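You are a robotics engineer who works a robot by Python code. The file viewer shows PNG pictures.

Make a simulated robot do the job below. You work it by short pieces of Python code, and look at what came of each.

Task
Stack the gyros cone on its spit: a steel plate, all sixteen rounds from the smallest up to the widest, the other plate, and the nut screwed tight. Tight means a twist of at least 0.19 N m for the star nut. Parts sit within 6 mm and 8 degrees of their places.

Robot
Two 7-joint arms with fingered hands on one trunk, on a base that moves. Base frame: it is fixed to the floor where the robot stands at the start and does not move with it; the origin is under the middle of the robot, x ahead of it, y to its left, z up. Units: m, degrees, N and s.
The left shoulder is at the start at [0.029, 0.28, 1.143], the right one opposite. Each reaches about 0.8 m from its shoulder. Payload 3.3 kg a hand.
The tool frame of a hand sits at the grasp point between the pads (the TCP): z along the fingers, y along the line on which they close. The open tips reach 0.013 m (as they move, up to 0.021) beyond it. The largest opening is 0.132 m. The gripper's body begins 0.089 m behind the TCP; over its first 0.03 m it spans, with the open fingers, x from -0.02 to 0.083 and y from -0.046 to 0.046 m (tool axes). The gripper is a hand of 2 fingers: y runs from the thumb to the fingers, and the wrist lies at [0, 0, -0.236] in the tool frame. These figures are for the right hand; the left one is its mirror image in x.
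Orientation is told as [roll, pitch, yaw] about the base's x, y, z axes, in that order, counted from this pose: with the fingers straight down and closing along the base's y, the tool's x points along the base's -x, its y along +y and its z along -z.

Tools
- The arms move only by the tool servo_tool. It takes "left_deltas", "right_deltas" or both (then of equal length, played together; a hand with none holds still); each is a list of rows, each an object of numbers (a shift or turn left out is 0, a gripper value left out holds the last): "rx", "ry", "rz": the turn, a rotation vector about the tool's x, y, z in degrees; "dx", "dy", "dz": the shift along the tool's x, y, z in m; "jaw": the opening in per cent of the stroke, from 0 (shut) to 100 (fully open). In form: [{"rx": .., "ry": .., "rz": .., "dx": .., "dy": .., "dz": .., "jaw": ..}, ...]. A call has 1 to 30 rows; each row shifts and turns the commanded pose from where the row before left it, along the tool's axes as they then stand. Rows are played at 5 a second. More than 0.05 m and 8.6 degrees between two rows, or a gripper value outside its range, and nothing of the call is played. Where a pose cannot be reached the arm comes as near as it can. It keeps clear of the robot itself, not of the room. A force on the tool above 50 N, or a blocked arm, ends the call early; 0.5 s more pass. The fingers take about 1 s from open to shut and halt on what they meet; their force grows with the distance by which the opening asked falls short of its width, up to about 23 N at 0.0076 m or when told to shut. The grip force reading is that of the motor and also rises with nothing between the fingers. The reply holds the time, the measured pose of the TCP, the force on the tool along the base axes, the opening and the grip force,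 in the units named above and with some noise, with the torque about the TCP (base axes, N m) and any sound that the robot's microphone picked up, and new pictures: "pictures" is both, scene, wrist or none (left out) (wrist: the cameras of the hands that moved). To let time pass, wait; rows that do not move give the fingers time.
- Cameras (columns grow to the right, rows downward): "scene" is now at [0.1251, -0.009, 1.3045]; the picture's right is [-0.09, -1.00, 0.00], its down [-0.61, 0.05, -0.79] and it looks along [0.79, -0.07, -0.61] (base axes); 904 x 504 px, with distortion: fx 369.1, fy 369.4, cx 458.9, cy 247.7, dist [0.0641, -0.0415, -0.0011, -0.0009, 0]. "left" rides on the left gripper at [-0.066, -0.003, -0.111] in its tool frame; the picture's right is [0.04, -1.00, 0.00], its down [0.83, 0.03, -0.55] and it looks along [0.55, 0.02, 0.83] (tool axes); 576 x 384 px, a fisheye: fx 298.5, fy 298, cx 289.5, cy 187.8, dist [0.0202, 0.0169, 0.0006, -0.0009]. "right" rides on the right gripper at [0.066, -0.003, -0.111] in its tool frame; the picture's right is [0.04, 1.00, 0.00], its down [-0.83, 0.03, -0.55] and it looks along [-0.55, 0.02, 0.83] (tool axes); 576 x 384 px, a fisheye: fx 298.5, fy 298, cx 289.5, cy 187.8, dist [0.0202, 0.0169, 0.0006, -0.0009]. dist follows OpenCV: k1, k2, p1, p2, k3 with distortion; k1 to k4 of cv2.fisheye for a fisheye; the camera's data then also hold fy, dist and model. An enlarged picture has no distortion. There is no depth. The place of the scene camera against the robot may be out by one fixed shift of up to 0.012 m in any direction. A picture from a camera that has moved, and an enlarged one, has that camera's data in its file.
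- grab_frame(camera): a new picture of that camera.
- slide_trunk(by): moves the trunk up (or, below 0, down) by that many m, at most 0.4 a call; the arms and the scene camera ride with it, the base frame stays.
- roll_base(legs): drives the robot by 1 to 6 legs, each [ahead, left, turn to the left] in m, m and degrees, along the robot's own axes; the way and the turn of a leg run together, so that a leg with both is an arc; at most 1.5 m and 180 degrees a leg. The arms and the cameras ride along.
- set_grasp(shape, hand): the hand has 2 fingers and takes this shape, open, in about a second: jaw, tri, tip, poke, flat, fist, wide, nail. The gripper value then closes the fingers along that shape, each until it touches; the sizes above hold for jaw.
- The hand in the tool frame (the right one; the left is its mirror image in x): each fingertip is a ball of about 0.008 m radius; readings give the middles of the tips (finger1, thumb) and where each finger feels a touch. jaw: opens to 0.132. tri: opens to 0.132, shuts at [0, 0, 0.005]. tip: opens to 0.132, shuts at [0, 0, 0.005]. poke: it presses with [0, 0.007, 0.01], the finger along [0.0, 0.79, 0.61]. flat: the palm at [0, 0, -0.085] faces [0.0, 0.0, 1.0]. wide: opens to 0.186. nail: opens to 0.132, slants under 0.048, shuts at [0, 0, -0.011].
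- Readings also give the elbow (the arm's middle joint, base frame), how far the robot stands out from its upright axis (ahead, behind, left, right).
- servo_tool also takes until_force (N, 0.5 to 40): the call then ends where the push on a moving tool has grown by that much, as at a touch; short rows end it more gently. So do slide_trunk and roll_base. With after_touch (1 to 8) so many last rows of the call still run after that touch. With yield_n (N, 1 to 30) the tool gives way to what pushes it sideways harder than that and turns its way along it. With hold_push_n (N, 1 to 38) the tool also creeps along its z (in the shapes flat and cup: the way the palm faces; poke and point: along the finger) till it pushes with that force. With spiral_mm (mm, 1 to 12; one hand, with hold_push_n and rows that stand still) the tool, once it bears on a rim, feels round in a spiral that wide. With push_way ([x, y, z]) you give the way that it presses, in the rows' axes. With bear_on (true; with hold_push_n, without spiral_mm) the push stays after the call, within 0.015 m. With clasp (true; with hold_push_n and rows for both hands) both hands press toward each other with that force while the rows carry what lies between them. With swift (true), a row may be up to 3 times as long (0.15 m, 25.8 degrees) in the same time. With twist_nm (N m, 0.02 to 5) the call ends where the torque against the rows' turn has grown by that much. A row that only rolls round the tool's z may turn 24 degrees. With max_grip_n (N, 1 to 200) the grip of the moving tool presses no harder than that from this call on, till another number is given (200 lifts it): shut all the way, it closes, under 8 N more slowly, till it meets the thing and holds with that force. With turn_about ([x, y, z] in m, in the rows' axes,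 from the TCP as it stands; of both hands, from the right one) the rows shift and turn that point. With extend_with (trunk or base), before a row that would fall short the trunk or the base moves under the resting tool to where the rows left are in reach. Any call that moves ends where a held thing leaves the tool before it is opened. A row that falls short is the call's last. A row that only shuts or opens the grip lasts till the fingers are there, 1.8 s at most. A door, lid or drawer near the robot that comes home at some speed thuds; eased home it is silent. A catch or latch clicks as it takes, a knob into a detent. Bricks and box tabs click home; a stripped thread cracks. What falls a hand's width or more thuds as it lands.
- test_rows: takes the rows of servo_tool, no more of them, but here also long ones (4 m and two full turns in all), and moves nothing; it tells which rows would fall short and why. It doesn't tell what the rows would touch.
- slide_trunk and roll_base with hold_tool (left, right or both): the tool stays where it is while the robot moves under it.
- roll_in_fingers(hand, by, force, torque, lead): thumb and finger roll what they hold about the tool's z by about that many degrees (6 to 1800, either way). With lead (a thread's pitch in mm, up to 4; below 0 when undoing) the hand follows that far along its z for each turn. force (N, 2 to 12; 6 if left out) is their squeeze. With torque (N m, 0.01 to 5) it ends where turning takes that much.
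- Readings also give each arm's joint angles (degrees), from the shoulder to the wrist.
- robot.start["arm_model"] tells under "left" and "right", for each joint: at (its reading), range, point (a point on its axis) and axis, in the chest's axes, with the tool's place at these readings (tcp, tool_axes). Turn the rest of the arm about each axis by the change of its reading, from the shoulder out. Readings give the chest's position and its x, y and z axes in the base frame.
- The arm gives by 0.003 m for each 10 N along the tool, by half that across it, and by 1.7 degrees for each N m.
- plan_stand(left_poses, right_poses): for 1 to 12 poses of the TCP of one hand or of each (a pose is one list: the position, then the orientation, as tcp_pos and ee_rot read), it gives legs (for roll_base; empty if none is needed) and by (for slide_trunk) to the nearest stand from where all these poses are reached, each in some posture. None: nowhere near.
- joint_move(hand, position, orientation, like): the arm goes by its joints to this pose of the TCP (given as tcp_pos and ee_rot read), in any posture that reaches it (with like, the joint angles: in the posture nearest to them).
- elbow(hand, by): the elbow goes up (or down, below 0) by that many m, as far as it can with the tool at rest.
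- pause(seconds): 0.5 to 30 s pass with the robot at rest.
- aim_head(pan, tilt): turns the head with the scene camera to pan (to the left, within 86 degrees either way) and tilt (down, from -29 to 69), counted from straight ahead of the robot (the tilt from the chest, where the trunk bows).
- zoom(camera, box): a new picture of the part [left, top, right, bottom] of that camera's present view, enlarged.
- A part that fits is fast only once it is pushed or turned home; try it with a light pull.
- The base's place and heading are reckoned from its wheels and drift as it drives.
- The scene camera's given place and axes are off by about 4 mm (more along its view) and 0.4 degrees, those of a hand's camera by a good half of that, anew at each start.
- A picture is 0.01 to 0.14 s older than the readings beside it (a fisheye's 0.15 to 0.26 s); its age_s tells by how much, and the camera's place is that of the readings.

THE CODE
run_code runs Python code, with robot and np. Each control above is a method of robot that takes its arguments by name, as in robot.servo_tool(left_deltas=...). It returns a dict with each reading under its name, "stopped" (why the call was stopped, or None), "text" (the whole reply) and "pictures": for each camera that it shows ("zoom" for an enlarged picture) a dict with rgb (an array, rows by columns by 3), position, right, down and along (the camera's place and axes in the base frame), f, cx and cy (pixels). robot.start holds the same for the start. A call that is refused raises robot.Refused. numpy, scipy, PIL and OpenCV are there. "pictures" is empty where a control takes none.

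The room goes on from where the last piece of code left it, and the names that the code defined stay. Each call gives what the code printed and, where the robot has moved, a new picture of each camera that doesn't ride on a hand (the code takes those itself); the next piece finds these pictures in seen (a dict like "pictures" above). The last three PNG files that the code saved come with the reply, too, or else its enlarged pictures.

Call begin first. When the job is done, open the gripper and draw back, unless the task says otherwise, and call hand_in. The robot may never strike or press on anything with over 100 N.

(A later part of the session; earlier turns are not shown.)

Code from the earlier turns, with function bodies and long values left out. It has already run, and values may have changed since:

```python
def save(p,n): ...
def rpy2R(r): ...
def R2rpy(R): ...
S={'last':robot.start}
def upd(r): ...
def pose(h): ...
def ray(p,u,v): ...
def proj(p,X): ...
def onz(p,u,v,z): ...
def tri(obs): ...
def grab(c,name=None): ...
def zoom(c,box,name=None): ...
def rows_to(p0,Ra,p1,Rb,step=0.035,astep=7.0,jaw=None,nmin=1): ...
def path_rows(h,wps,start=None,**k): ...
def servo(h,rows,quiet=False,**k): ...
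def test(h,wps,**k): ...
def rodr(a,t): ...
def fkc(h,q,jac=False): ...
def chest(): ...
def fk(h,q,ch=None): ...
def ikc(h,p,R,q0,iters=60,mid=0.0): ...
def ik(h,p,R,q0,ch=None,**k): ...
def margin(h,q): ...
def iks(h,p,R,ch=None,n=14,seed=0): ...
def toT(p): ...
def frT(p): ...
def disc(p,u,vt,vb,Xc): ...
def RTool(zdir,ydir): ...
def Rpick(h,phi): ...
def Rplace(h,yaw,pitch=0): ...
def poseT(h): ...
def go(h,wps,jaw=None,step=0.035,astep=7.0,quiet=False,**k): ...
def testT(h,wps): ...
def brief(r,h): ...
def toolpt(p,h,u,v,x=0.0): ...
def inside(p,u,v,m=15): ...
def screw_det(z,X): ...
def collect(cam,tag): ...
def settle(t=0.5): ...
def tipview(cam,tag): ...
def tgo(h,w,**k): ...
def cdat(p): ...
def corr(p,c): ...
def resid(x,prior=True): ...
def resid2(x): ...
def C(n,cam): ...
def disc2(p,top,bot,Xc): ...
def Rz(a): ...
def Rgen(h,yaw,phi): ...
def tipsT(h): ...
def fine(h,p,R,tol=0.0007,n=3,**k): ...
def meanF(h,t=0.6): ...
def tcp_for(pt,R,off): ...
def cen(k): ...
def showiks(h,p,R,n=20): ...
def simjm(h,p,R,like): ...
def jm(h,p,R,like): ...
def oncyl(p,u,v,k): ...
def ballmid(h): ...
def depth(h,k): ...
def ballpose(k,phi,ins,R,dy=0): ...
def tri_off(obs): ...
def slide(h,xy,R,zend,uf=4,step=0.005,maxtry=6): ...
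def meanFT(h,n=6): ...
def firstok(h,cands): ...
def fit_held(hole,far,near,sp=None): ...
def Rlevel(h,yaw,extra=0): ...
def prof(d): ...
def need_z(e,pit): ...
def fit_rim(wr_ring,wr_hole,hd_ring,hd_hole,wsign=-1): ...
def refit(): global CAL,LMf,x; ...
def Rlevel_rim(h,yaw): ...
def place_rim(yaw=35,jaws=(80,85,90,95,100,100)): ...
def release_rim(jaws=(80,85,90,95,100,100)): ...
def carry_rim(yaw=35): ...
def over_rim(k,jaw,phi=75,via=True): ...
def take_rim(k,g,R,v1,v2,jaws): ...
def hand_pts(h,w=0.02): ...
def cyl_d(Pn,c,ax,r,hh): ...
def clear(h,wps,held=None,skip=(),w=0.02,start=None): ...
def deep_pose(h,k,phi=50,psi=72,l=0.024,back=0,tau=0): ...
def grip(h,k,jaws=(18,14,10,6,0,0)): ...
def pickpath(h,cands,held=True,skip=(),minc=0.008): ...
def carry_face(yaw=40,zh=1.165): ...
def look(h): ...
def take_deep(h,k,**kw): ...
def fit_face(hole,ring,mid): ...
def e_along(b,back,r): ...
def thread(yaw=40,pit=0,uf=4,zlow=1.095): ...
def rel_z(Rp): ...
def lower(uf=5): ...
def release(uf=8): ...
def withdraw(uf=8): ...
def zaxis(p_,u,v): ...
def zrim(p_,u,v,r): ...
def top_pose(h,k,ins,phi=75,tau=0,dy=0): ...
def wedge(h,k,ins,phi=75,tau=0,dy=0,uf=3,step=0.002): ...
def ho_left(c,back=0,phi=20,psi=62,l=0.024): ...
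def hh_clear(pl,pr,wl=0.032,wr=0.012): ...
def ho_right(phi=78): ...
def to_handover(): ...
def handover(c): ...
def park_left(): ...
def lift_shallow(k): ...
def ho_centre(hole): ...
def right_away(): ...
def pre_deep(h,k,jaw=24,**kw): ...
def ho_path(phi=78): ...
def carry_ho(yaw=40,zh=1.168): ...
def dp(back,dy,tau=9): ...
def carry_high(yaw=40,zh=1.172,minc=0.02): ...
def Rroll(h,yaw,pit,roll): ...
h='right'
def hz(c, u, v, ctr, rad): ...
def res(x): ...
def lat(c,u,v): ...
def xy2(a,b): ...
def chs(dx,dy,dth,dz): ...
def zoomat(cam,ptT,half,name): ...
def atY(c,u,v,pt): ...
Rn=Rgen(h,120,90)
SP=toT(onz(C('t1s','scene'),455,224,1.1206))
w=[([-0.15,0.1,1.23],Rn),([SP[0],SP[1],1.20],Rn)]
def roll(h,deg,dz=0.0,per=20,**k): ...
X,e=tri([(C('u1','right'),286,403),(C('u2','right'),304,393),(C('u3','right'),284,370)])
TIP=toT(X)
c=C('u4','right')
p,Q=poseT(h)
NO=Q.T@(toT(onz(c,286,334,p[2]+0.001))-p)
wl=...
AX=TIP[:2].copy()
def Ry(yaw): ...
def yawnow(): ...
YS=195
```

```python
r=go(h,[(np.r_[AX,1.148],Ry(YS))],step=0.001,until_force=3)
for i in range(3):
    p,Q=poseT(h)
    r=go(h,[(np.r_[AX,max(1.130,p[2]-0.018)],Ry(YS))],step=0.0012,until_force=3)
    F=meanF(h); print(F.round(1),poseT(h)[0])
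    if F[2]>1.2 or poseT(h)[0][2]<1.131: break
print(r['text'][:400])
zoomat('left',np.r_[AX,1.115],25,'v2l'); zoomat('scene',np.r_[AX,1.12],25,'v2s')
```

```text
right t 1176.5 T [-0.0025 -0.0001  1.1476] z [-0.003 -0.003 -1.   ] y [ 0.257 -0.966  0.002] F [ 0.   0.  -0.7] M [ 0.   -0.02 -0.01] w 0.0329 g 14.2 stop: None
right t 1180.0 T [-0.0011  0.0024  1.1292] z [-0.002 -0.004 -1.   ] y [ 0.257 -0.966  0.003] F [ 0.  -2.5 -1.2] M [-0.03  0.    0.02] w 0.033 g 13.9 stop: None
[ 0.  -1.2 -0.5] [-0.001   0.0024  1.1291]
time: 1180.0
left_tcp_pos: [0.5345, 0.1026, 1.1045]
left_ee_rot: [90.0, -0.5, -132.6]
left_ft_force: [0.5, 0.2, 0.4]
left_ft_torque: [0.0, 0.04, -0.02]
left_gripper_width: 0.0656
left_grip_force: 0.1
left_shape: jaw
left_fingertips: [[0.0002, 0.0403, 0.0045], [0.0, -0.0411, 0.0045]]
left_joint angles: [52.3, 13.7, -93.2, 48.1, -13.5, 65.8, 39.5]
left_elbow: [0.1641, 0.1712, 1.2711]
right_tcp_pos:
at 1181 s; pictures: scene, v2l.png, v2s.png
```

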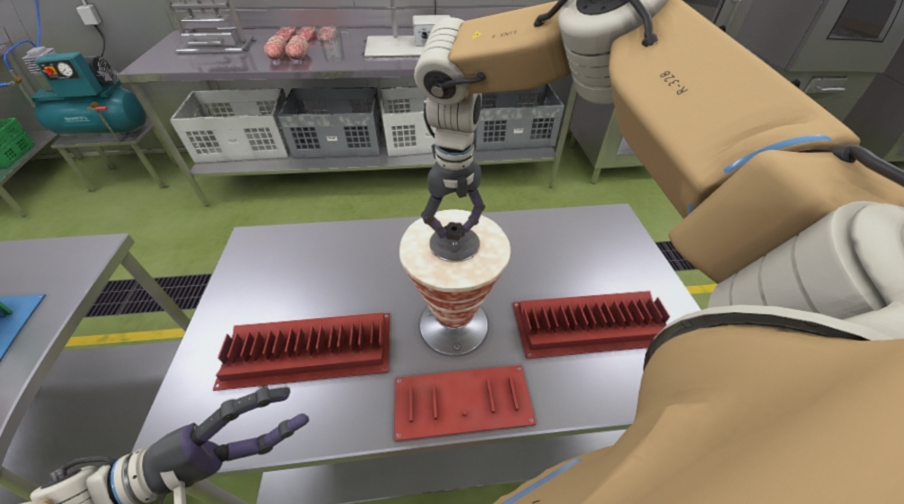

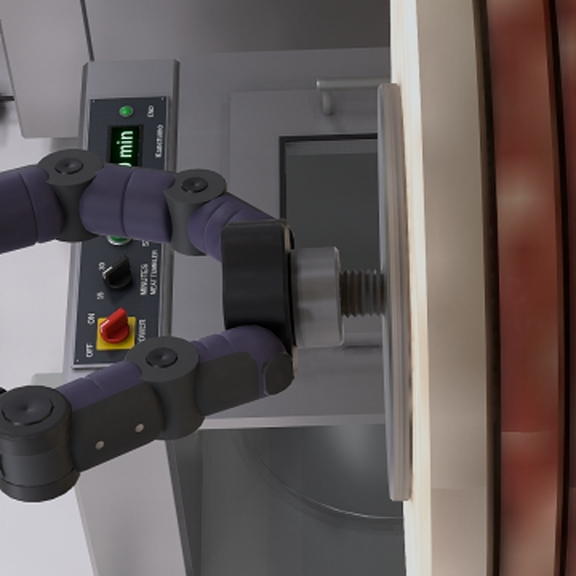

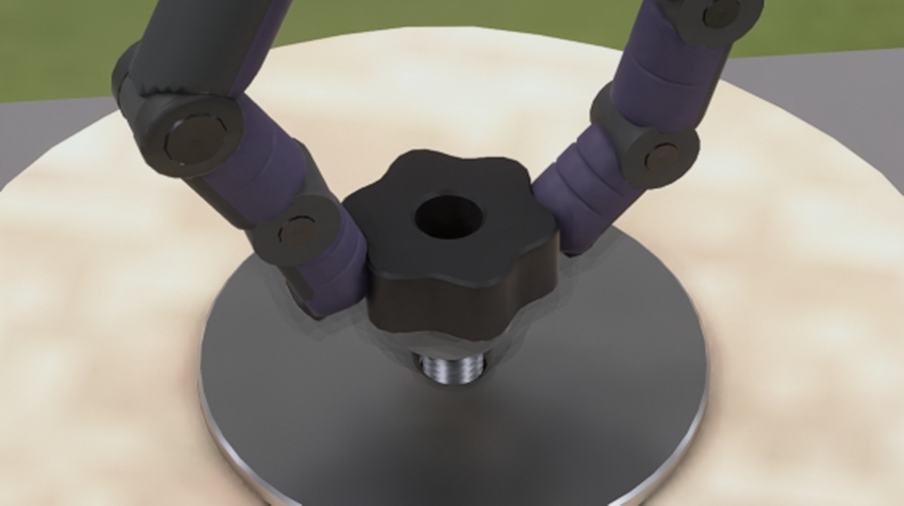

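```python
def down(dz,dxy=(0,0),step=0.0008,**k):
    p,Q=poseT(h); n=max(1,int(np.ceil(abs(dz)/step))); d=Q.T@np.array([dxy[0],dxy[1],-dz])
    return servo(h,[{'dx':d[0]/n,'dy':d[1]/n,'dz':d[2]/n} for i in range(n)],**k)
r=down(0.001,(0,-0.0007),until_force=3); print(meanF(h).round(1),poseT(h)[0])
for i in range(4):
    r=down(0.002,until_force=3); F=meanF(h,0.8); print(F.round(1),poseT(h)[0])
    if F[2]>1.5: break
zoomat('left',np.r_[AX,1.115],25,'v3l')
```

```text
right t 1181.4 T [-0.0012  0.0028  1.1292] z [-0.002 -0.004 -1.   ] y [ 0.257 -0.966  0.003] F [-0.3 -1.  -0.5] M [-0.   -0.01 -0.01] w 0.033 g 14.0 stop: None
[-0.3 -2.1 -0.2] [-0.0012  0.0028  1.1292]
right t 1182.8 T [-0.0018  0.0018  1.127 ] z [-0.005 -0.007 -1.   ] y [ 0.255 -0.967  0.005] F [-0.5 -2.2  0.5] M [-0.01  0.02  0.  ] w 0.033 g 13.6 stop: None
[-0.9 -2.3 -0.1] [-0.0018  0.0018  1.1271]
right t 1184.8 T [-0.0018  0.0019  1.1269] z [-0.002 -0.006 -1.   ] y [ 0.255 -0.967  0.005] F [-1.3 -1.7  1.1] M [ 0.   -0.01 -0.01] w 0.0329 g 14.3 stop: stopped in row 3 (right hand): the force on the tool changed by as much as was asked; the commanded pose now lies on the row's line, as far along as the tool got
[-1.5 -1.7  0.9] [-0.0018  0.0019  1.127 ]
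right t 1186.8 T [-0.0017  0.0018  1.127 ] z [-0.002 -0.006 -1.   ] y [ 0.255 -0.967  0.005] F [-0.9 -1.7 -0.5] M [-0.02  0.01  0.01] w 0.0329 g 13.7 stop: stopped in row 3 (right hand): the force on the tool changed by as much as was asked; the commanded pose now lies on the row's line, as far along as the tool got
[-2.1 -1.6  1. ] [-0.0018  0.0019  1.127 ]
right t 1188.9 T [-0.0018  0.0019  1.1269] z [-0.002 -0.006 -1.   ] y [ 0.255 -0.967  0.005] F [-1.3 -1.9  1.6] M [-0.02 -0.02 -0.03] w 0.0329 g 14.6 stop: stopped in row 3 (right hand): the force on the tool changed by as much as was asked; the commanded pose now lies on the row's line, as far along as the tool got
[-1.8 -1.5  0.8] [-0.0017  0.0018  1.127 ]
at 1190 s; pictures: scene, v3l.png
```

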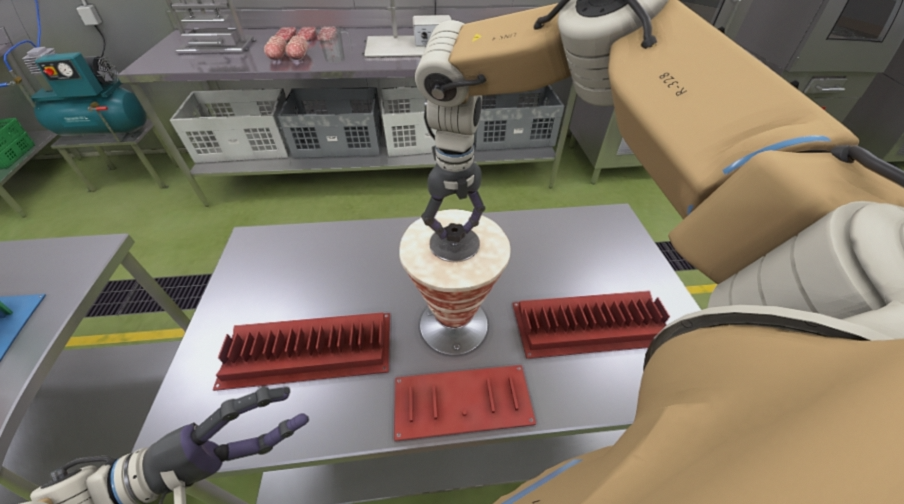

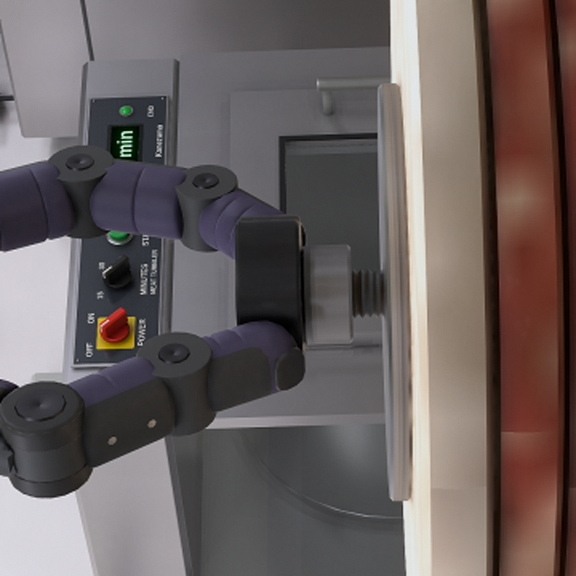

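```python
down(0.0,(-0.0003,-0.0003),quiet=True)
def turn(deg,per=10,push=2.5,tw=0.15,**k):
    n=max(1,int(np.ceil(abs(deg)/per)))
    r=upd(robot.servo_tool(right_deltas=[{'rz':deg/n} for i in range(n)],hold_push_n=push,twist_nm=tw,**k))
    brief(r,h); ex={a:b for a,b in r.items() if 'sound' in a or 'heard' in a}
    print('   j7',r[h+'_joint angles'][6],'yaw',round(yawnow()%360,1),ex)
    return r
r=turn(90); print(r['text'])
if not r['stopped']: r=turn(90)
if not r['stopped']: r=turn(90)
zoomat('left',np.r_[AX,1.115],25,'v4l'); zoomat('scene',np.r_[AX,1.115],25,'v4s')
```

```text
right t 1192.3 T [-0.0027  0.0022  1.1263] z [-0.003 -0.003 -1.   ] y [-0.966 -0.258  0.003] F [-0.4 -0.1  2.4] M [-0.    0.02  0.03] w 0.0331 g 13.4 stop: None
   j7 -45.8 yaw 105.0 {}
time: 1192.3
left_tcp_pos: [0.5344, 0.1027, 1.1041]
left_ee_rot: [90.0, -0.5, -132.5]
left_ft_force: [0.0, -0.2, -0.3]
left_ft_torque: [0.0, 0.01, -0.01]
left_gripper_width: 0.0656
left_grip_force: 0.0
left_shape: jaw
left_fingertips: [[0.0002, 0.0403, 0.0045], [0.0, -0.0411, 0.0045]]
left_joint angles: [52.2, 13.7, -93.1, 47.9, -13.5, 65.9, 39.4]
left_elbow: [0.1641, 0.1712, 1.2711]
right_tcp_pos: [0.9083, 0.007, 1.1263]
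right_ee_rot: [0.2, 0.1, 130.5]
right_ft_force: [-0.3, -0.3, 2.4]
right_ft_torque: [-0.01, 0.02, 0.03]
right_gripper_width: 0.0331
right_grip_force: 13.4
right_shape: jaw
right_fingertips: [[-0.0003, 0.0231, 0.0052], [0.0, -0.024, 0.0039]]
right_touch: [[0.0, 0.0185, 0.0057], [0.0004, -0.0182, 0.0042]]
right_joint angles: [95.5, 39.3, -107.5, 62.7, -79.4, 10.1, -45.8]
right_elbow: [0.8393, -0.1879, 1.4689]
right joints allow a turn about the tool's z of: [220.0, -140.0]
trunk travel left (down, up): [-0.732, 0.029]
robot x, y, heading: [0.3264, -0.204, 61.0]
stands out: [0.529, 0.298, 0.385, 0.513]
chest position: [0.33, -0.197, 1.4506]
chest axes: [[0.4825, 0.8759, -0.004], [-0.8759, 0.4825, 0.0011], [0.0029, 0.003, 1.0]]
head pan, tilt: [-42.0, 45.0]
right t 1194.6 T [-0.0025  0.0022  1.1258] z [-0.002  0.001 -1.   ] y [-0.258  0.966  0.002] F [1.1 1.5 2.7] M [0.03 0.02 0.03] w 0.0331 g 14.4 stop: None
   j7 40.6 yaw 15.0 {}
right t 1196.8 T [-0.0017  0.0016  1.1232] z [-0.002 -0.    -1.   ] y [ 0.967  0.255 -0.002] F [2.5 0.3 2.8] M [0.04 0.01 0.05] w 0.0331 g 13.6 stop: None
   j7 130.8 yaw 284.8 {}
at 1197 s; pictures: scene, v4l.png, v4s.png
```

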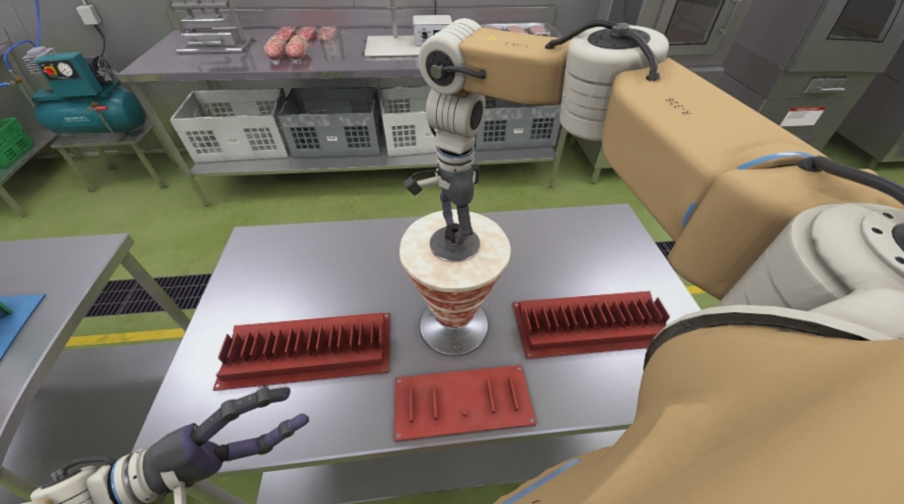

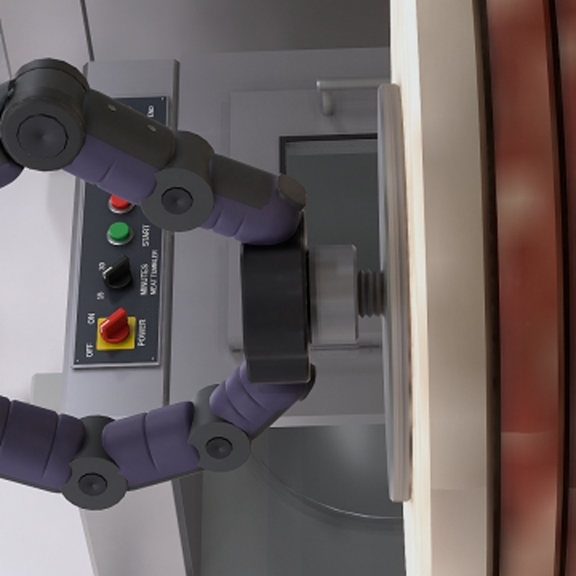

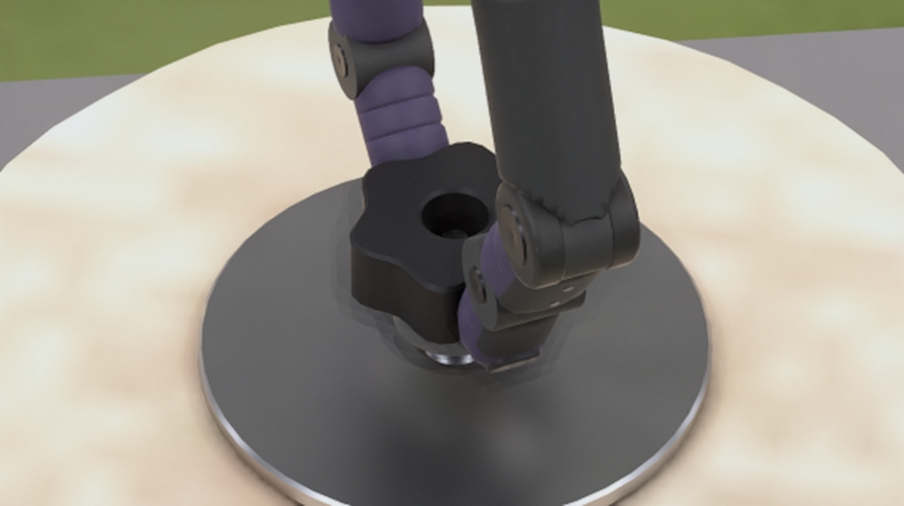

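```python
NUT={'deg':270.0}
AX=np.array([-0.0016,0.0018])
def ztcp(): return 1.127-0.00175*NUT['deg']/360
def turn2(deg,per=12,tw=0.12,**k):
    y0=yawnow(); n=max(1,int(np.ceil(abs(deg)/per)))
    r=upd(robot.servo_tool(right_deltas=[{'rz':deg/n,'dz':0.00175*deg/360/n} for i in range(n)],twist_nm=tw,**k))
    d=(y0-yawnow()+20)%360-20; NUT['deg']+=d
    brief(r,h); print('   j7',r[h+'_joint angles'][6],'turned',round(d,1),'total',round(NUT['deg']),[l for l in r['text'].split('\n') if 'sound' in l or 'hear' in l or 'click' in l or 'crack' in l])
    return r
def regrip(back=300,grip=14):
    y0=yawnow()
    r=servo(h,[{'jaw':32},{'jaw':44},{}],quiet=True)
    r=roll(h,-back,per=22,quiet=True)
    if r['stopped']: raise RuntimeError(r['stopped'])
    fine(h,np.r_[AX,ztcp()],Ry(y0+back),tol=0.0006,n=2)
    r=servo(h,[{'jaw':33},{'jaw':28},{'jaw':22},{'jaw':12},{},{}],max_grip_n=grip)
    print('   j7',r[h+'_joint angles'][6],r.get(h+'_touch'))
    return r
r=turn2(25)
r=regrip()
zoomat('left',np.r_[AX,1.115],25,'v5l'); zoom('right',[210,80,370,240],'v5r')
```

```text
right t 1197.7 T [-0.0018  0.0015  1.1233] z [-0.    -0.002 -1.   ] y [ 0.986 -0.169  0.   ] F [2.4 0.4 1. ] M [-0.01 -0.    0.04] w 0.0332 g 13.5 stop: None
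   j7 159.5 turned 24.5 total 294 []
right t 1203.9 T [-0.0016  0.0015  1.125 ] z [ 0.  0. -1.] y [ 0.343 -0.939  0.   ] F [0.3 0.3 0.4] M [ 0.01  0.02 -0.01] w 0.0574 g 0.0 stop: None
right t 1206.1 T [-0.0017  0.0013  1.1251] z [ 0.001 -0.002 -1.   ] y [ 0.343 -0.939  0.002] F [ 0.6 -1.3  0.6] M [-0.01  0.04  0.02] w 0.0341 g 14.1 stop: None
   j7 -132.4 [[-0.0004, 0.0179, 0.0051], [0.0005, -0.018, 0.0037]]
at 1206 s; pictures: scene, v5l.png, v5r.png
```

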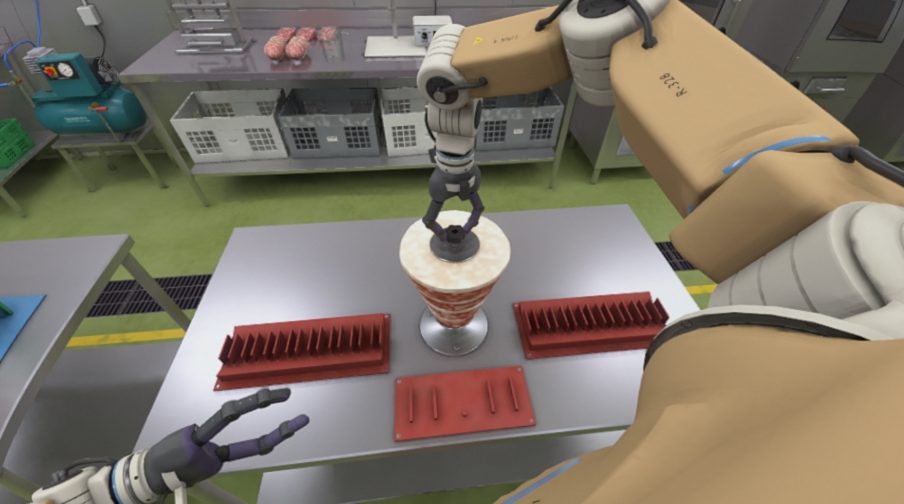

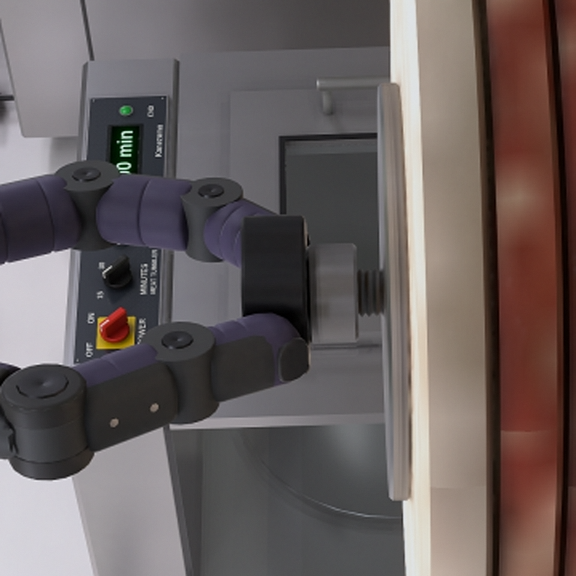

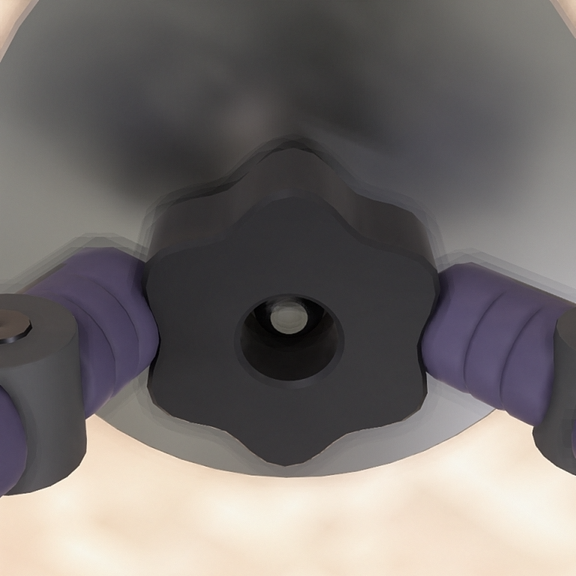

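```python
for i in range(3):
    r=turn2(290)
    if r['stopped']: break
    if i<2: regrip()
zoomat('left',np.r_[AX,1.115],25,'v6l'); zoom('right',[210,80,370,240],'v6r')
```

```text
right t 1211.7 T [-0.0012  0.0022  1.1233] z [-0.    -0.003 -1.   ] y [ 1.    -0.004 -0.   ] F [ 0.8 -1.5  3.2] M [0.01 0.04 0.01] w 0.033 g 14.5 stop: None
   j7 150.6 turned 290.3 total 585 []
right t 1217.7 T [0.0007 0.0023 1.1243] z [ 0.006 -0.003 -1.   ] y [ 0.491 -0.871  0.005] F [ 0.3 -0.4  0.3] M [ 0.04 -0.02 -0.01] w 0.0584 g 0.0 stop: None
right t 1219.9 T [0.0007 0.0024 1.1243] z [ 0.006 -0.    -1.   ] y [ 0.492 -0.871  0.003] F [ 0.5 -0.1  0.3] M [ 0.06  0.03 -0.01] w 0.0333 g 14.1 stop: None
   j7 -140.9 [[-0.0001, 0.0183, 0.0041], [-0.0006, -0.0184, 0.0047]]
right t 1225.6 T [-0.0003  0.0035  1.1229] z [ 0.004 -0.001 -1.   ] y [0.987 0.16  0.003] F [-2.9 -0.3  2.6] M [-0.03  0.04  0.03] w 0.0318 g 13.8 stop: None
   j7 142.4 turned 290.3 total 875 []
right t 1231.5 T [-0.0016 -0.0002  1.1204] z [ 0.003  0.002 -1.   ] y [ 0.634 -0.773  0.   ] F [-0.2 -0.1  0.9] M [ 0.03 -0.01  0.06] w 0.057 g 0.1 stop: None
right t 1233.9 T [-0.0014 -0.0002  1.1205] z [ 0.003  0.002 -1.   ] y [ 0.634 -0.773  0.   ] F [-0.1 -0.9  0.2] M [ 0.05 -0.02  0.01] w 0.0337 g 13.9 stop: None
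   j7 -150.7 [[0.0001, 0.0176, 0.0039], [0.001, -0.0177, 0.0039]]
right t 1239.3 T [-0.0019  0.0019  1.1208] z [ 0.    -0.006 -1.   ] y [ 0.947  0.32  -0.002] F [ 2.4 -2.4  2.8] M [-0.    0.01  0.04] w 0.0334 g 13.8 stop: None
   j7 133.5 turned 290.7 total 1166 []
at 1239 s; pictures: scene, v6l.png, v6r.png
```

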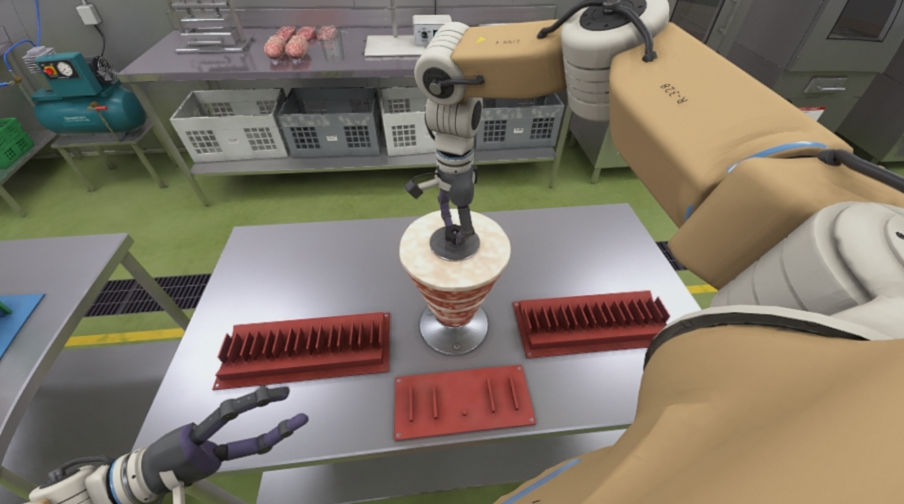

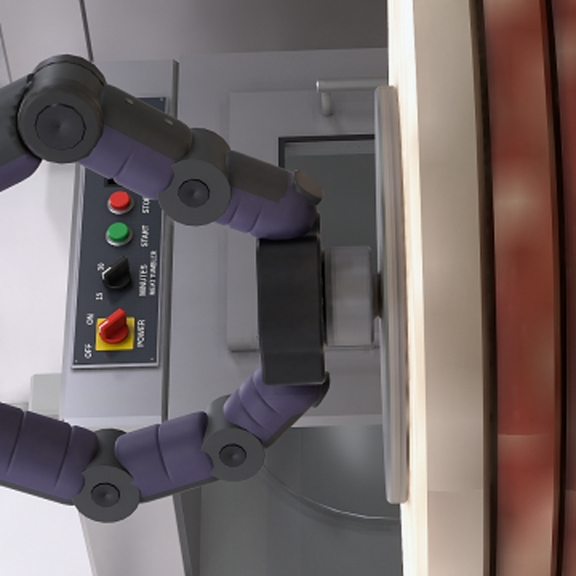

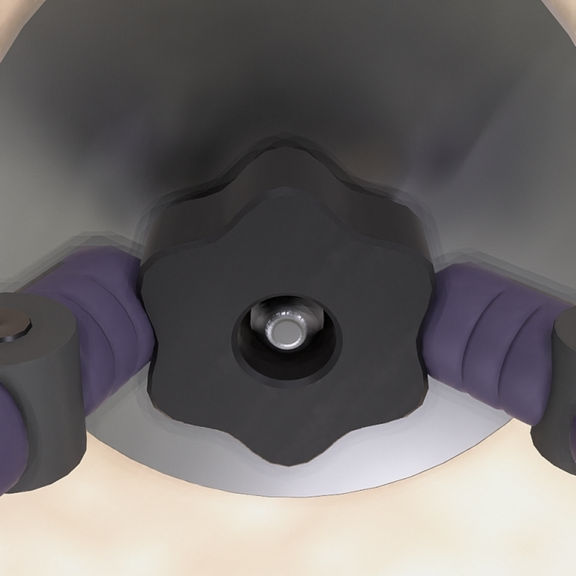

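```python
r=turn2(18)
regrip(grip=20)
r=turn2(240,per=8,tw=0.10)
if not r['stopped']: r=turn2(50,per=5,tw=0.10)
print(meanFT(h,5))
zoomat('left',np.r_[AX,1.105],22,'v7l')
```

```text
right t 1240.0 T [-0.0019  0.0018  1.1207] z [-0.005 -0.005 -1.   ] y [ 1.     0.012 -0.005] F [ 2.4 -0.8  3.3] M [-0.02 -0.01  0.03] w 0.0334 g 14.1 stop: None
   j7 149.6 turned 18.0 total 1184 []
right t 1245.2 T [-0.0014  0.0015  1.1213] z [ 0.006 -0.003 -1.   ] y [ 0.509 -0.861  0.005] F [ 0.1  0.3 -0.9] M [ 0.   -0.01 -0.01] w 0.0579 g 0.1 stop: None
right t 1246.9 T [-0.0014  0.0013  1.122 ] z [ 0.006 -0.003 -1.   ] y [ 0.509 -0.861  0.005] F [ 0.7 -0.4  0. ] M [0.02 0.02 0.04] w 0.0334 g 19.9 stop: None
   j7 -142.4 [[-0.0006, 0.0193, 0.0038], [-0.0002, -0.0178, 0.0047]]
right t 1253.7 T [-0.0011  0.0022  1.1192] z [-0.002  0.001 -1.   ] y [0.49  0.872 0.   ] F [ 0.8 -2.8  0.5] M [-0.01 -0.02  0.13] w 0.0333 g 20.0 stop: stopped in row 30 (right hand): the torque grew by the amount asked; the commanded pose is now the measured one
   j7 92.6 turned 239.9 total 1424 []
(array([ 0.6507, -2.815 ,  0.58  ]), array([ 0.0013, -0.0206,  0.15  ]))
at 1255 s; pictures: scene, v7l.png
```

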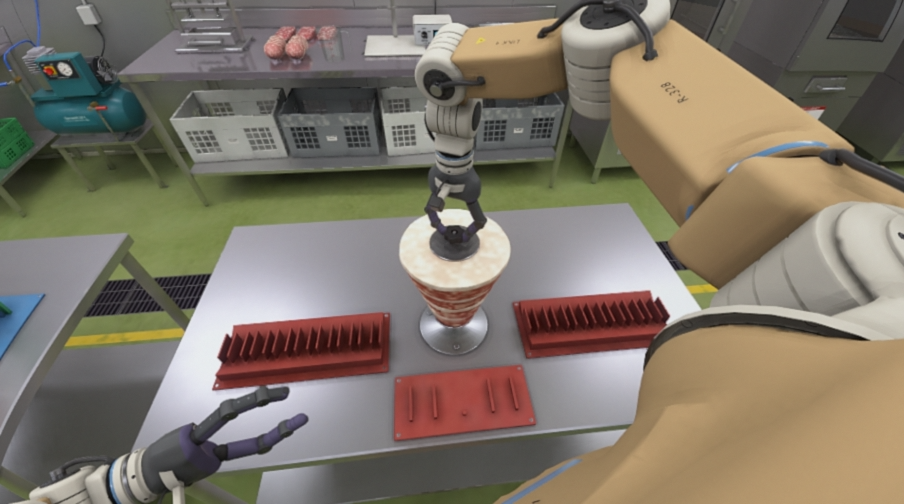

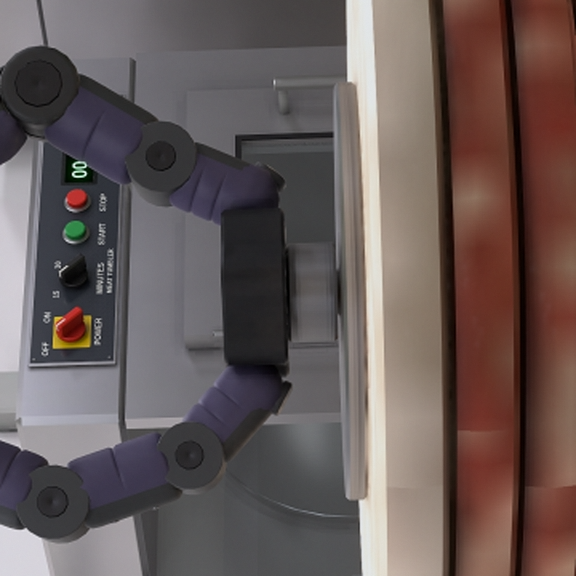

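```python
def tighten(target,stepdeg=3,maxn=20):
    for i in range(maxn):
        if S['last'][h+'_joint angles'][6]>163: print('limit'); return
        y0=yawnow()
        r=upd(robot.servo_tool(right_deltas=[{'rz':stepdeg/2},{'rz':stepdeg/2},{}]))
        extra=[l for l in r['text'].split('\n') if any(s in l.lower() for s in ('sound','hear','click','crack','micro'))]
        F,M=meanFT(h,5); NUT['deg']+=(y0-yawnow()+180)%360-180
        print(round(NUT['deg'],1),'F',F.round(1),'M',M.round(3),'w',S['last'][h+'_gripper_width'],'j7',S['last'][h+'_joint angles'][6],extra,r['stopped'] or '')
        if M[2]>=target or r['stopped'] or extra: return
tighten(0.27,3,8)
zoomat('left',np.r_[AX,1.098],12,'v8l'); zoom('right',[210,80,370,240],'v8r')
```

```text
1426.4 F [-1.7 -1.6 -0. ] M [ 0.015 -0.005  0.17 ] w 0.0333 j7 94.7 [] 
1429.4 F [ 1.6 -2.3  1.4] M [ 0.005 -0.013  0.208] w 0.0334 j7 97.5 [] 
1432.2 F [ 0.9 -2.1 -0.1] M [-0.004 -0.009  0.238] w 0.0334 j7 100.5 [] 
1435.4 F [-0.9 -2.6 -0.2] M [0.007 0.01  0.278] w 0.0334 j7 102.9 []
at 1264 s; pictures: scene, v8l.png, v8r.png
```

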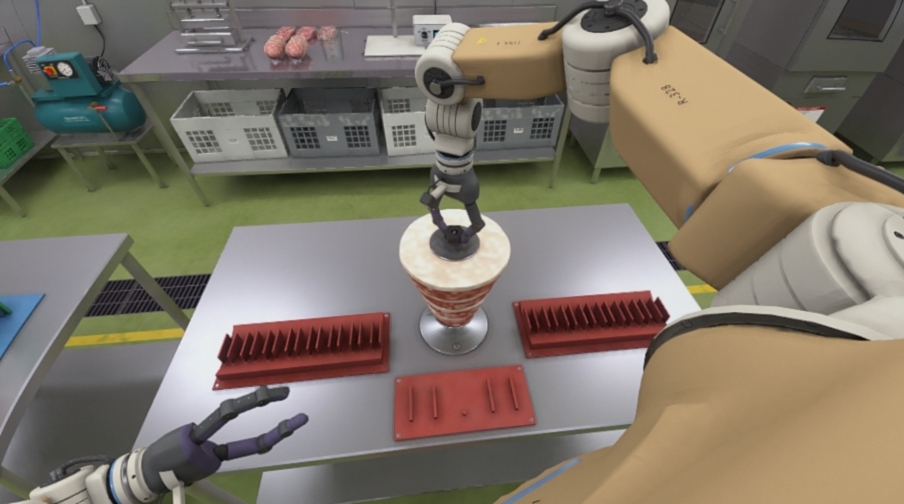

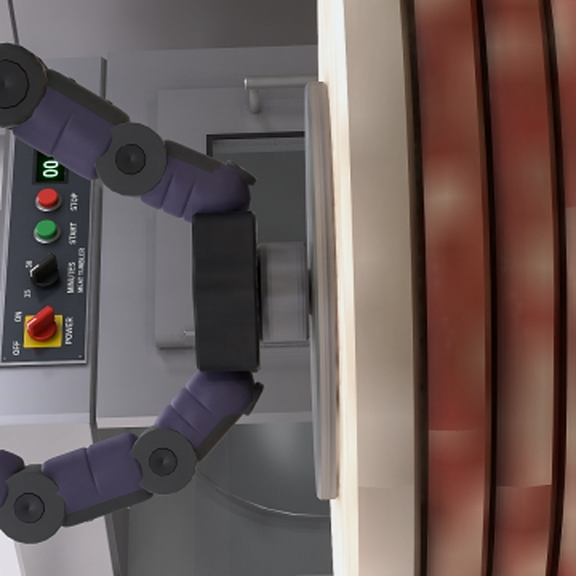

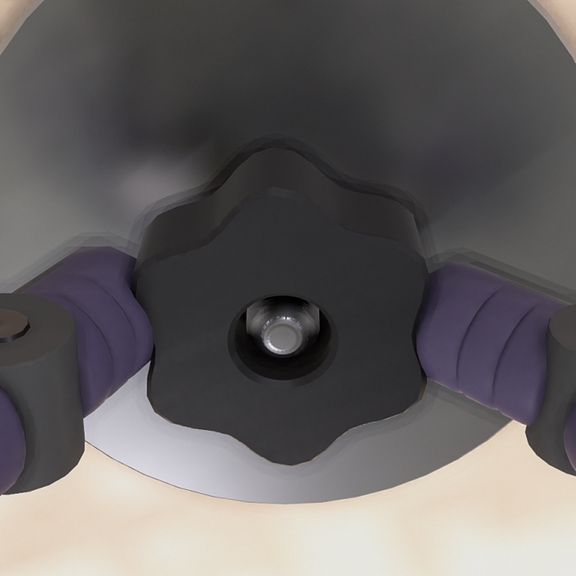

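```python
tighten(0.29,2,1)
settle(3); F,M=meanFT(h,10); print('held',F.round(1),M.round(3))
r=servo(h,[{'jaw':22},{'jaw':26},{'jaw':30},{'jaw':36},{'jaw':46},{}])
F0,M0=meanFT(h,10); print('zero',F0.round(1),M0.round(3),'net twist',(M-M0)[2].round(3))
zoom('right',[210,80,370,240],'v9r')
settle(3); zoom('right',[210,80,370,240],'v10r'); zoomat('left',np.r_[AX,1.098],12,'v9l')
```

```text
1437.0 F [ 1.4 -3.   0.1] M [ 0.002 -0.038  0.304] w 0.0334 j7 106.1 [] 
held [ 1.6 -2.6 -0.1] [ 0.023 -0.015  0.303]
right t 1274.8 T [-0.0014  0.0026  1.1194] z [-0.003  0.002 -1.   ] y [0.685 0.729 0.   ] F [-0.1 -0.   0.5] M [-0.03 -0.05 -0.01] w 0.0611 g 0.1 stop: None
zero [ 0.1 -0.1 -0.1] [ 0.013 -0.003  0.001] net twist 0.302
at 1281 s; pictures: scene, v9r.png, v10r.png, v9l.png
```

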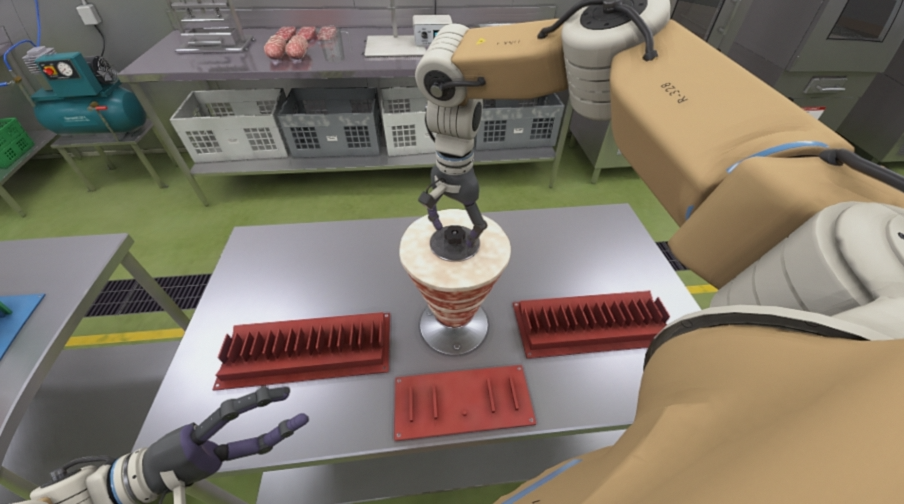

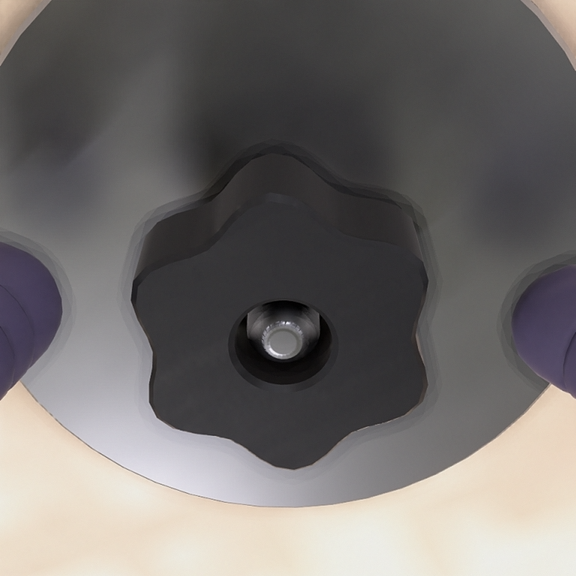

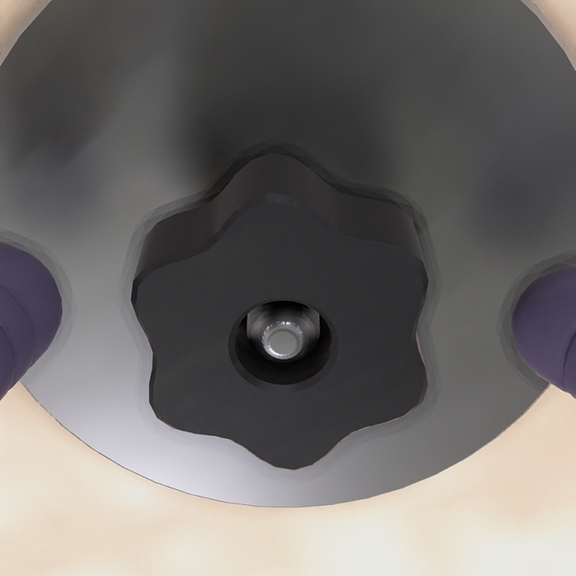

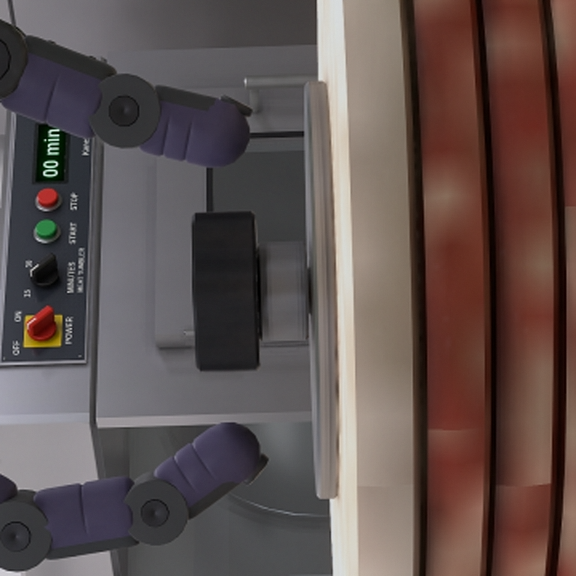

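```python
p,Q=poseT(h)
tgo(h,[(p+[0,0,0.03],None),(p+[0,0,0.09],None)],step=0.015)
w=[([-0.08,-0.12,1.22],Ry(20)),([-0.12,-0.22,1.20],Rgen(h,30,75))]
print(testT(h,w)[:120],clear(h,w,w=0.06)); tgo(h,w)
wl=[([-0.29,0.24,1.0915],Rplace('left',68,0))]
tgo('left',wl); settle(0.6)
pz=zoomat('left',np.r_[AX,1.098],12,'w1l'); print(toT(pz['position']))
zoomat('left',np.r_[AX,0.985],92,'w2l')
zoomat('scene',np.r_[AX,1.02],75,'w3s')
```

```text
right t 1282.6 T [-0.0034  0.0019  1.2102] z [-0.003  0.002 -1.   ] y [0.685 0.729 0.   ] F [ 0.5 -0.5  0.2] M [0.01 0.02 0.  ] w 0.0611 g 0.0 stop: None
right hand would fall short: row 2 (row 2: joint 3, 5 at its end (1 is at the shoulder); short by 0.072 m and 12.0 degre [(0.078, 'spit', 0, 'hand0'), (0.109, 'stack', 0, 'hand0'), (0.387, 'table', 1, 'hand0')]
Traceback (most recent call last):
  File "code158", line 4, in <module>
    print(testT(h,w)[:120],clear(h,w,w=0.06)); tgo(h,w)
                                               ~~~^^^^^
  File "code21", line 4, in tgo
    if 'every row' not in t: raise RuntimeError(t)
                             ^^^^^^^^^^^^^^^^^^^^^
RuntimeError: right hand would fall short: row 2 (row 2: joint 3, 5 at its end (1 is at the shoulder); short by 0.072 m and 12.0 degrees; another posture of the arm reaches the last pose; with extend_with the robot looks for a place from which the rows are in reach)
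right fingertips at the last pose, as now bent (base frame): [[0.868, -0.22, 1.195], [0.931, -0.264, 1.195]]
at 1283 s; pictures: scene
```

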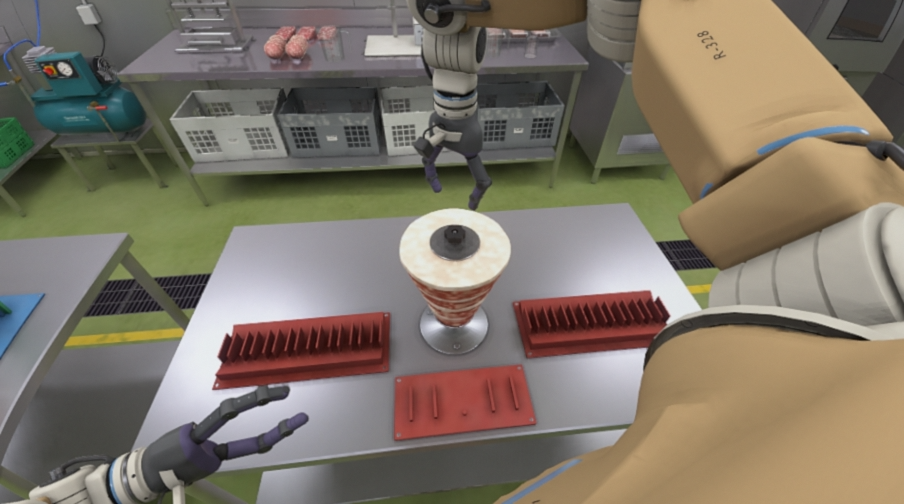

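```python
w=[([-0.08,0.05,1.235],Ry(0)),([-0.17,0.11,1.255],Ry(50))]
print(testT(h,w)[:120],clear(h,w,w=0.06)); tgo(h,w)
wl=[([-0.30,0.25,1.0915],Rplace('left',68,0))]
tgo('left',wl); settle(0.6)
pz=zoomat('left',np.r_[AX,1.098],12,'w1l'); print(toT(pz['position']))
zoomat('left',np.r_[AX,0.985],92,'w2l')
zoomat('scene',np.r_[AX,1.02],75,'w3s')
```

```text
every row is in reach
right fingertips at the last pose, as now bent (base frame): [[0.675, 0.043, 1.248], [0.749, 0.024 [(0.082, 'spit', 0, 'hand0'), (0.109, 'stack', 0, 'hand0'), (0.397, 'table', 0, 'hand0')]
right t 1286.6 T [-0.168   0.1106  1.2532] z [ 0.008 -0.007 -1.   ] y [-0.761  0.648 -0.01 ] F [ 0.4  0.6 -0.2] M [-0.05  0.   -0.05] w 0.0611 g 0.0 stop: None
left t 1287.2 T [-0.3007  0.251   1.0906] z [ 0.371 -0.929  0.007] y [-0.003  0.006  1.   ] F [ 0.  -1.1 -0.1] M [0.02 0.01 0.  ] w 0.0656 g 0.1 stop: None
[-0.4035  0.328   1.0867]
at 1288 s; pictures: scene, w1l.png, w2l.png, w3s.png
```

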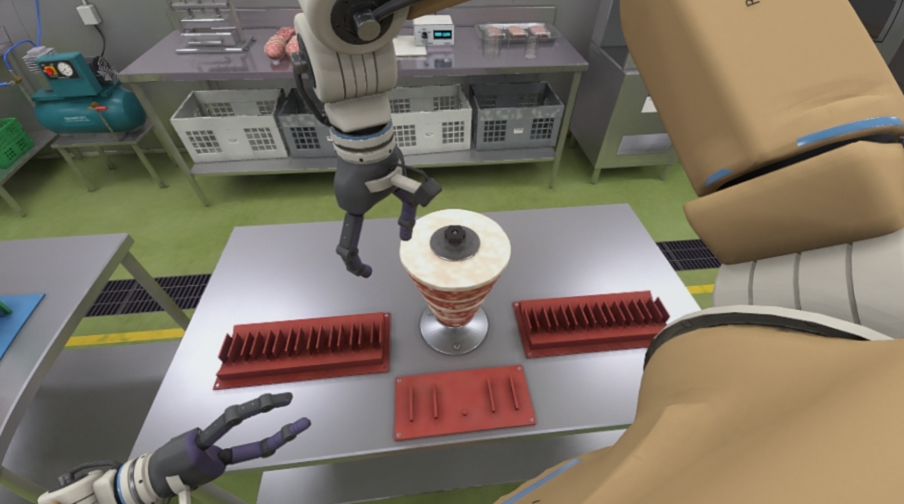

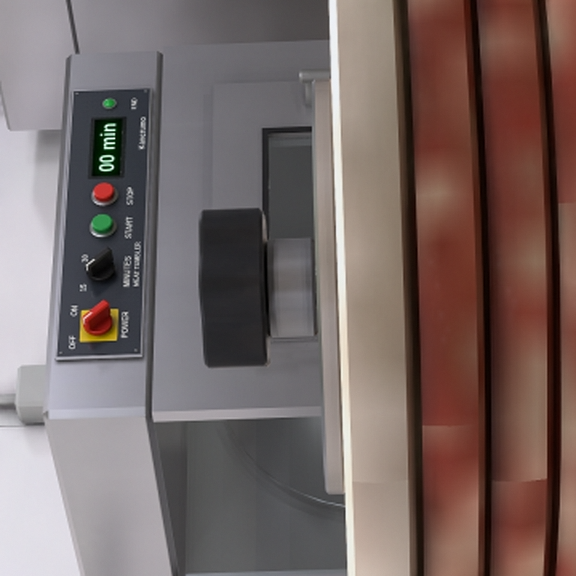

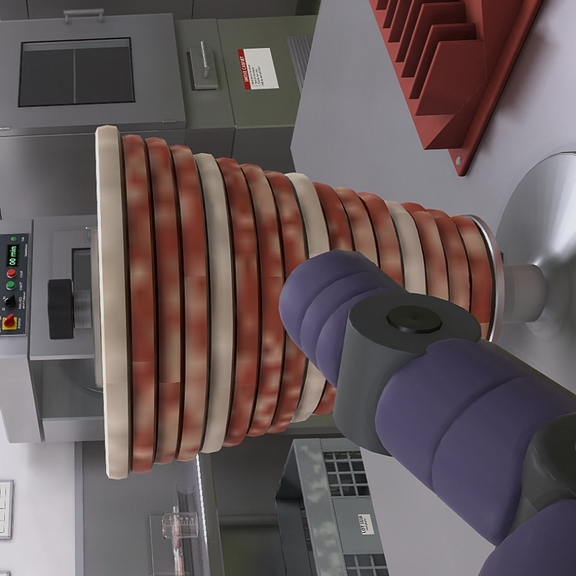

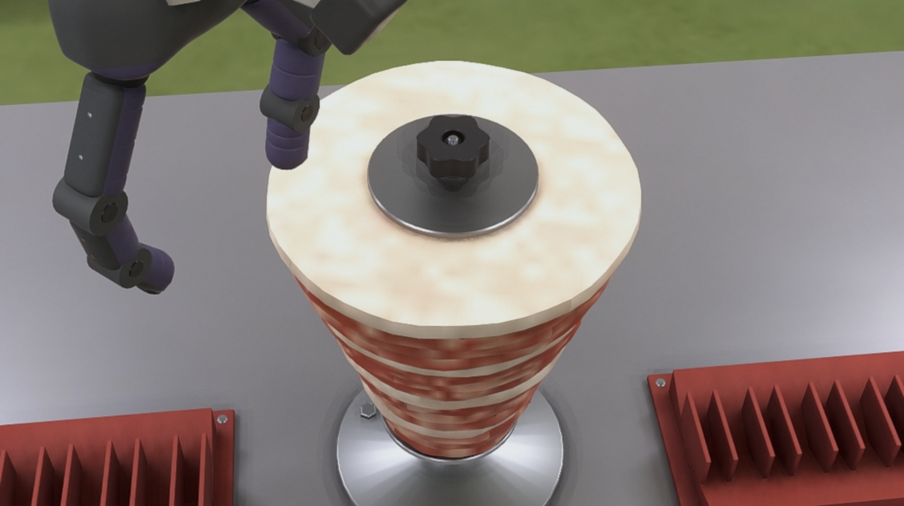

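```python
tgo('left',[([-0.30,0.25,1.102],Rplace('left',68,0))],jaw=100); settle(0.6)
pz=zoomat('left',np.r_[AX,1.098],12,'w4l'); print(toT(pz['position']))
from PIL import Image
im=Image.fromarray(pz['rgb']).rotate(-90).crop((170,170,410,370)).resize((960,800),Image.BICUBIC); im.save('w4c.png')
tgo('left',[([-0.33,0.28,1.02],Rplace('left',72,4))]); settle(0.6)
pz=zoomat('left',np.r_[AX,0.975],92,None)
Image.fromarray(pz['rgb']).rotate(-90).resize((864,864),Image.BICUBIC).save('w5c.png')
```

```text
left t 1288.7 T [-0.2994  0.2506  1.1018] z [ 0.373 -0.928 -0.003] y [-0.004 -0.005  1.   ] F [ 0.3 -0.   0. ] M [-0.02 -0.04 -0.02] w 0.1309 g 0.0 stop: None
[-0.4017  0.3281  1.0988]
Traceback (most recent call last):
  File "code160", line 5, in <module>
    tgo('left',[([-0.33,0.28,1.02],Rplace('left',72,4))]); settle(0.6)
    ~~~^^^^^^^^^^^^^^^^^^^^^^^^^^^^^^^^^^^^^^^^^^^^^^^^^^
  File "code21", line 4, in tgo
    if 'every row' not in t: raise RuntimeError(t)
                             ^^^^^^^^^^^^^^^^^^^^^
RuntimeError: left hand would fall short: row 1 (row 1: the arm is stretched; short by 0.029 m and 2.0 degrees; the last pose is in reach with the trunk moved by -0.1 m; with extend_with the robot looks for a place from which the rows are in reach)
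left fingertips at the last pose, as now bent (base frame): [[0.501, 0.107, 1.094], [0.494, 0.115, 0.947]]
at 1289 s; pictures: scene, w4l.png, w4c.png
```

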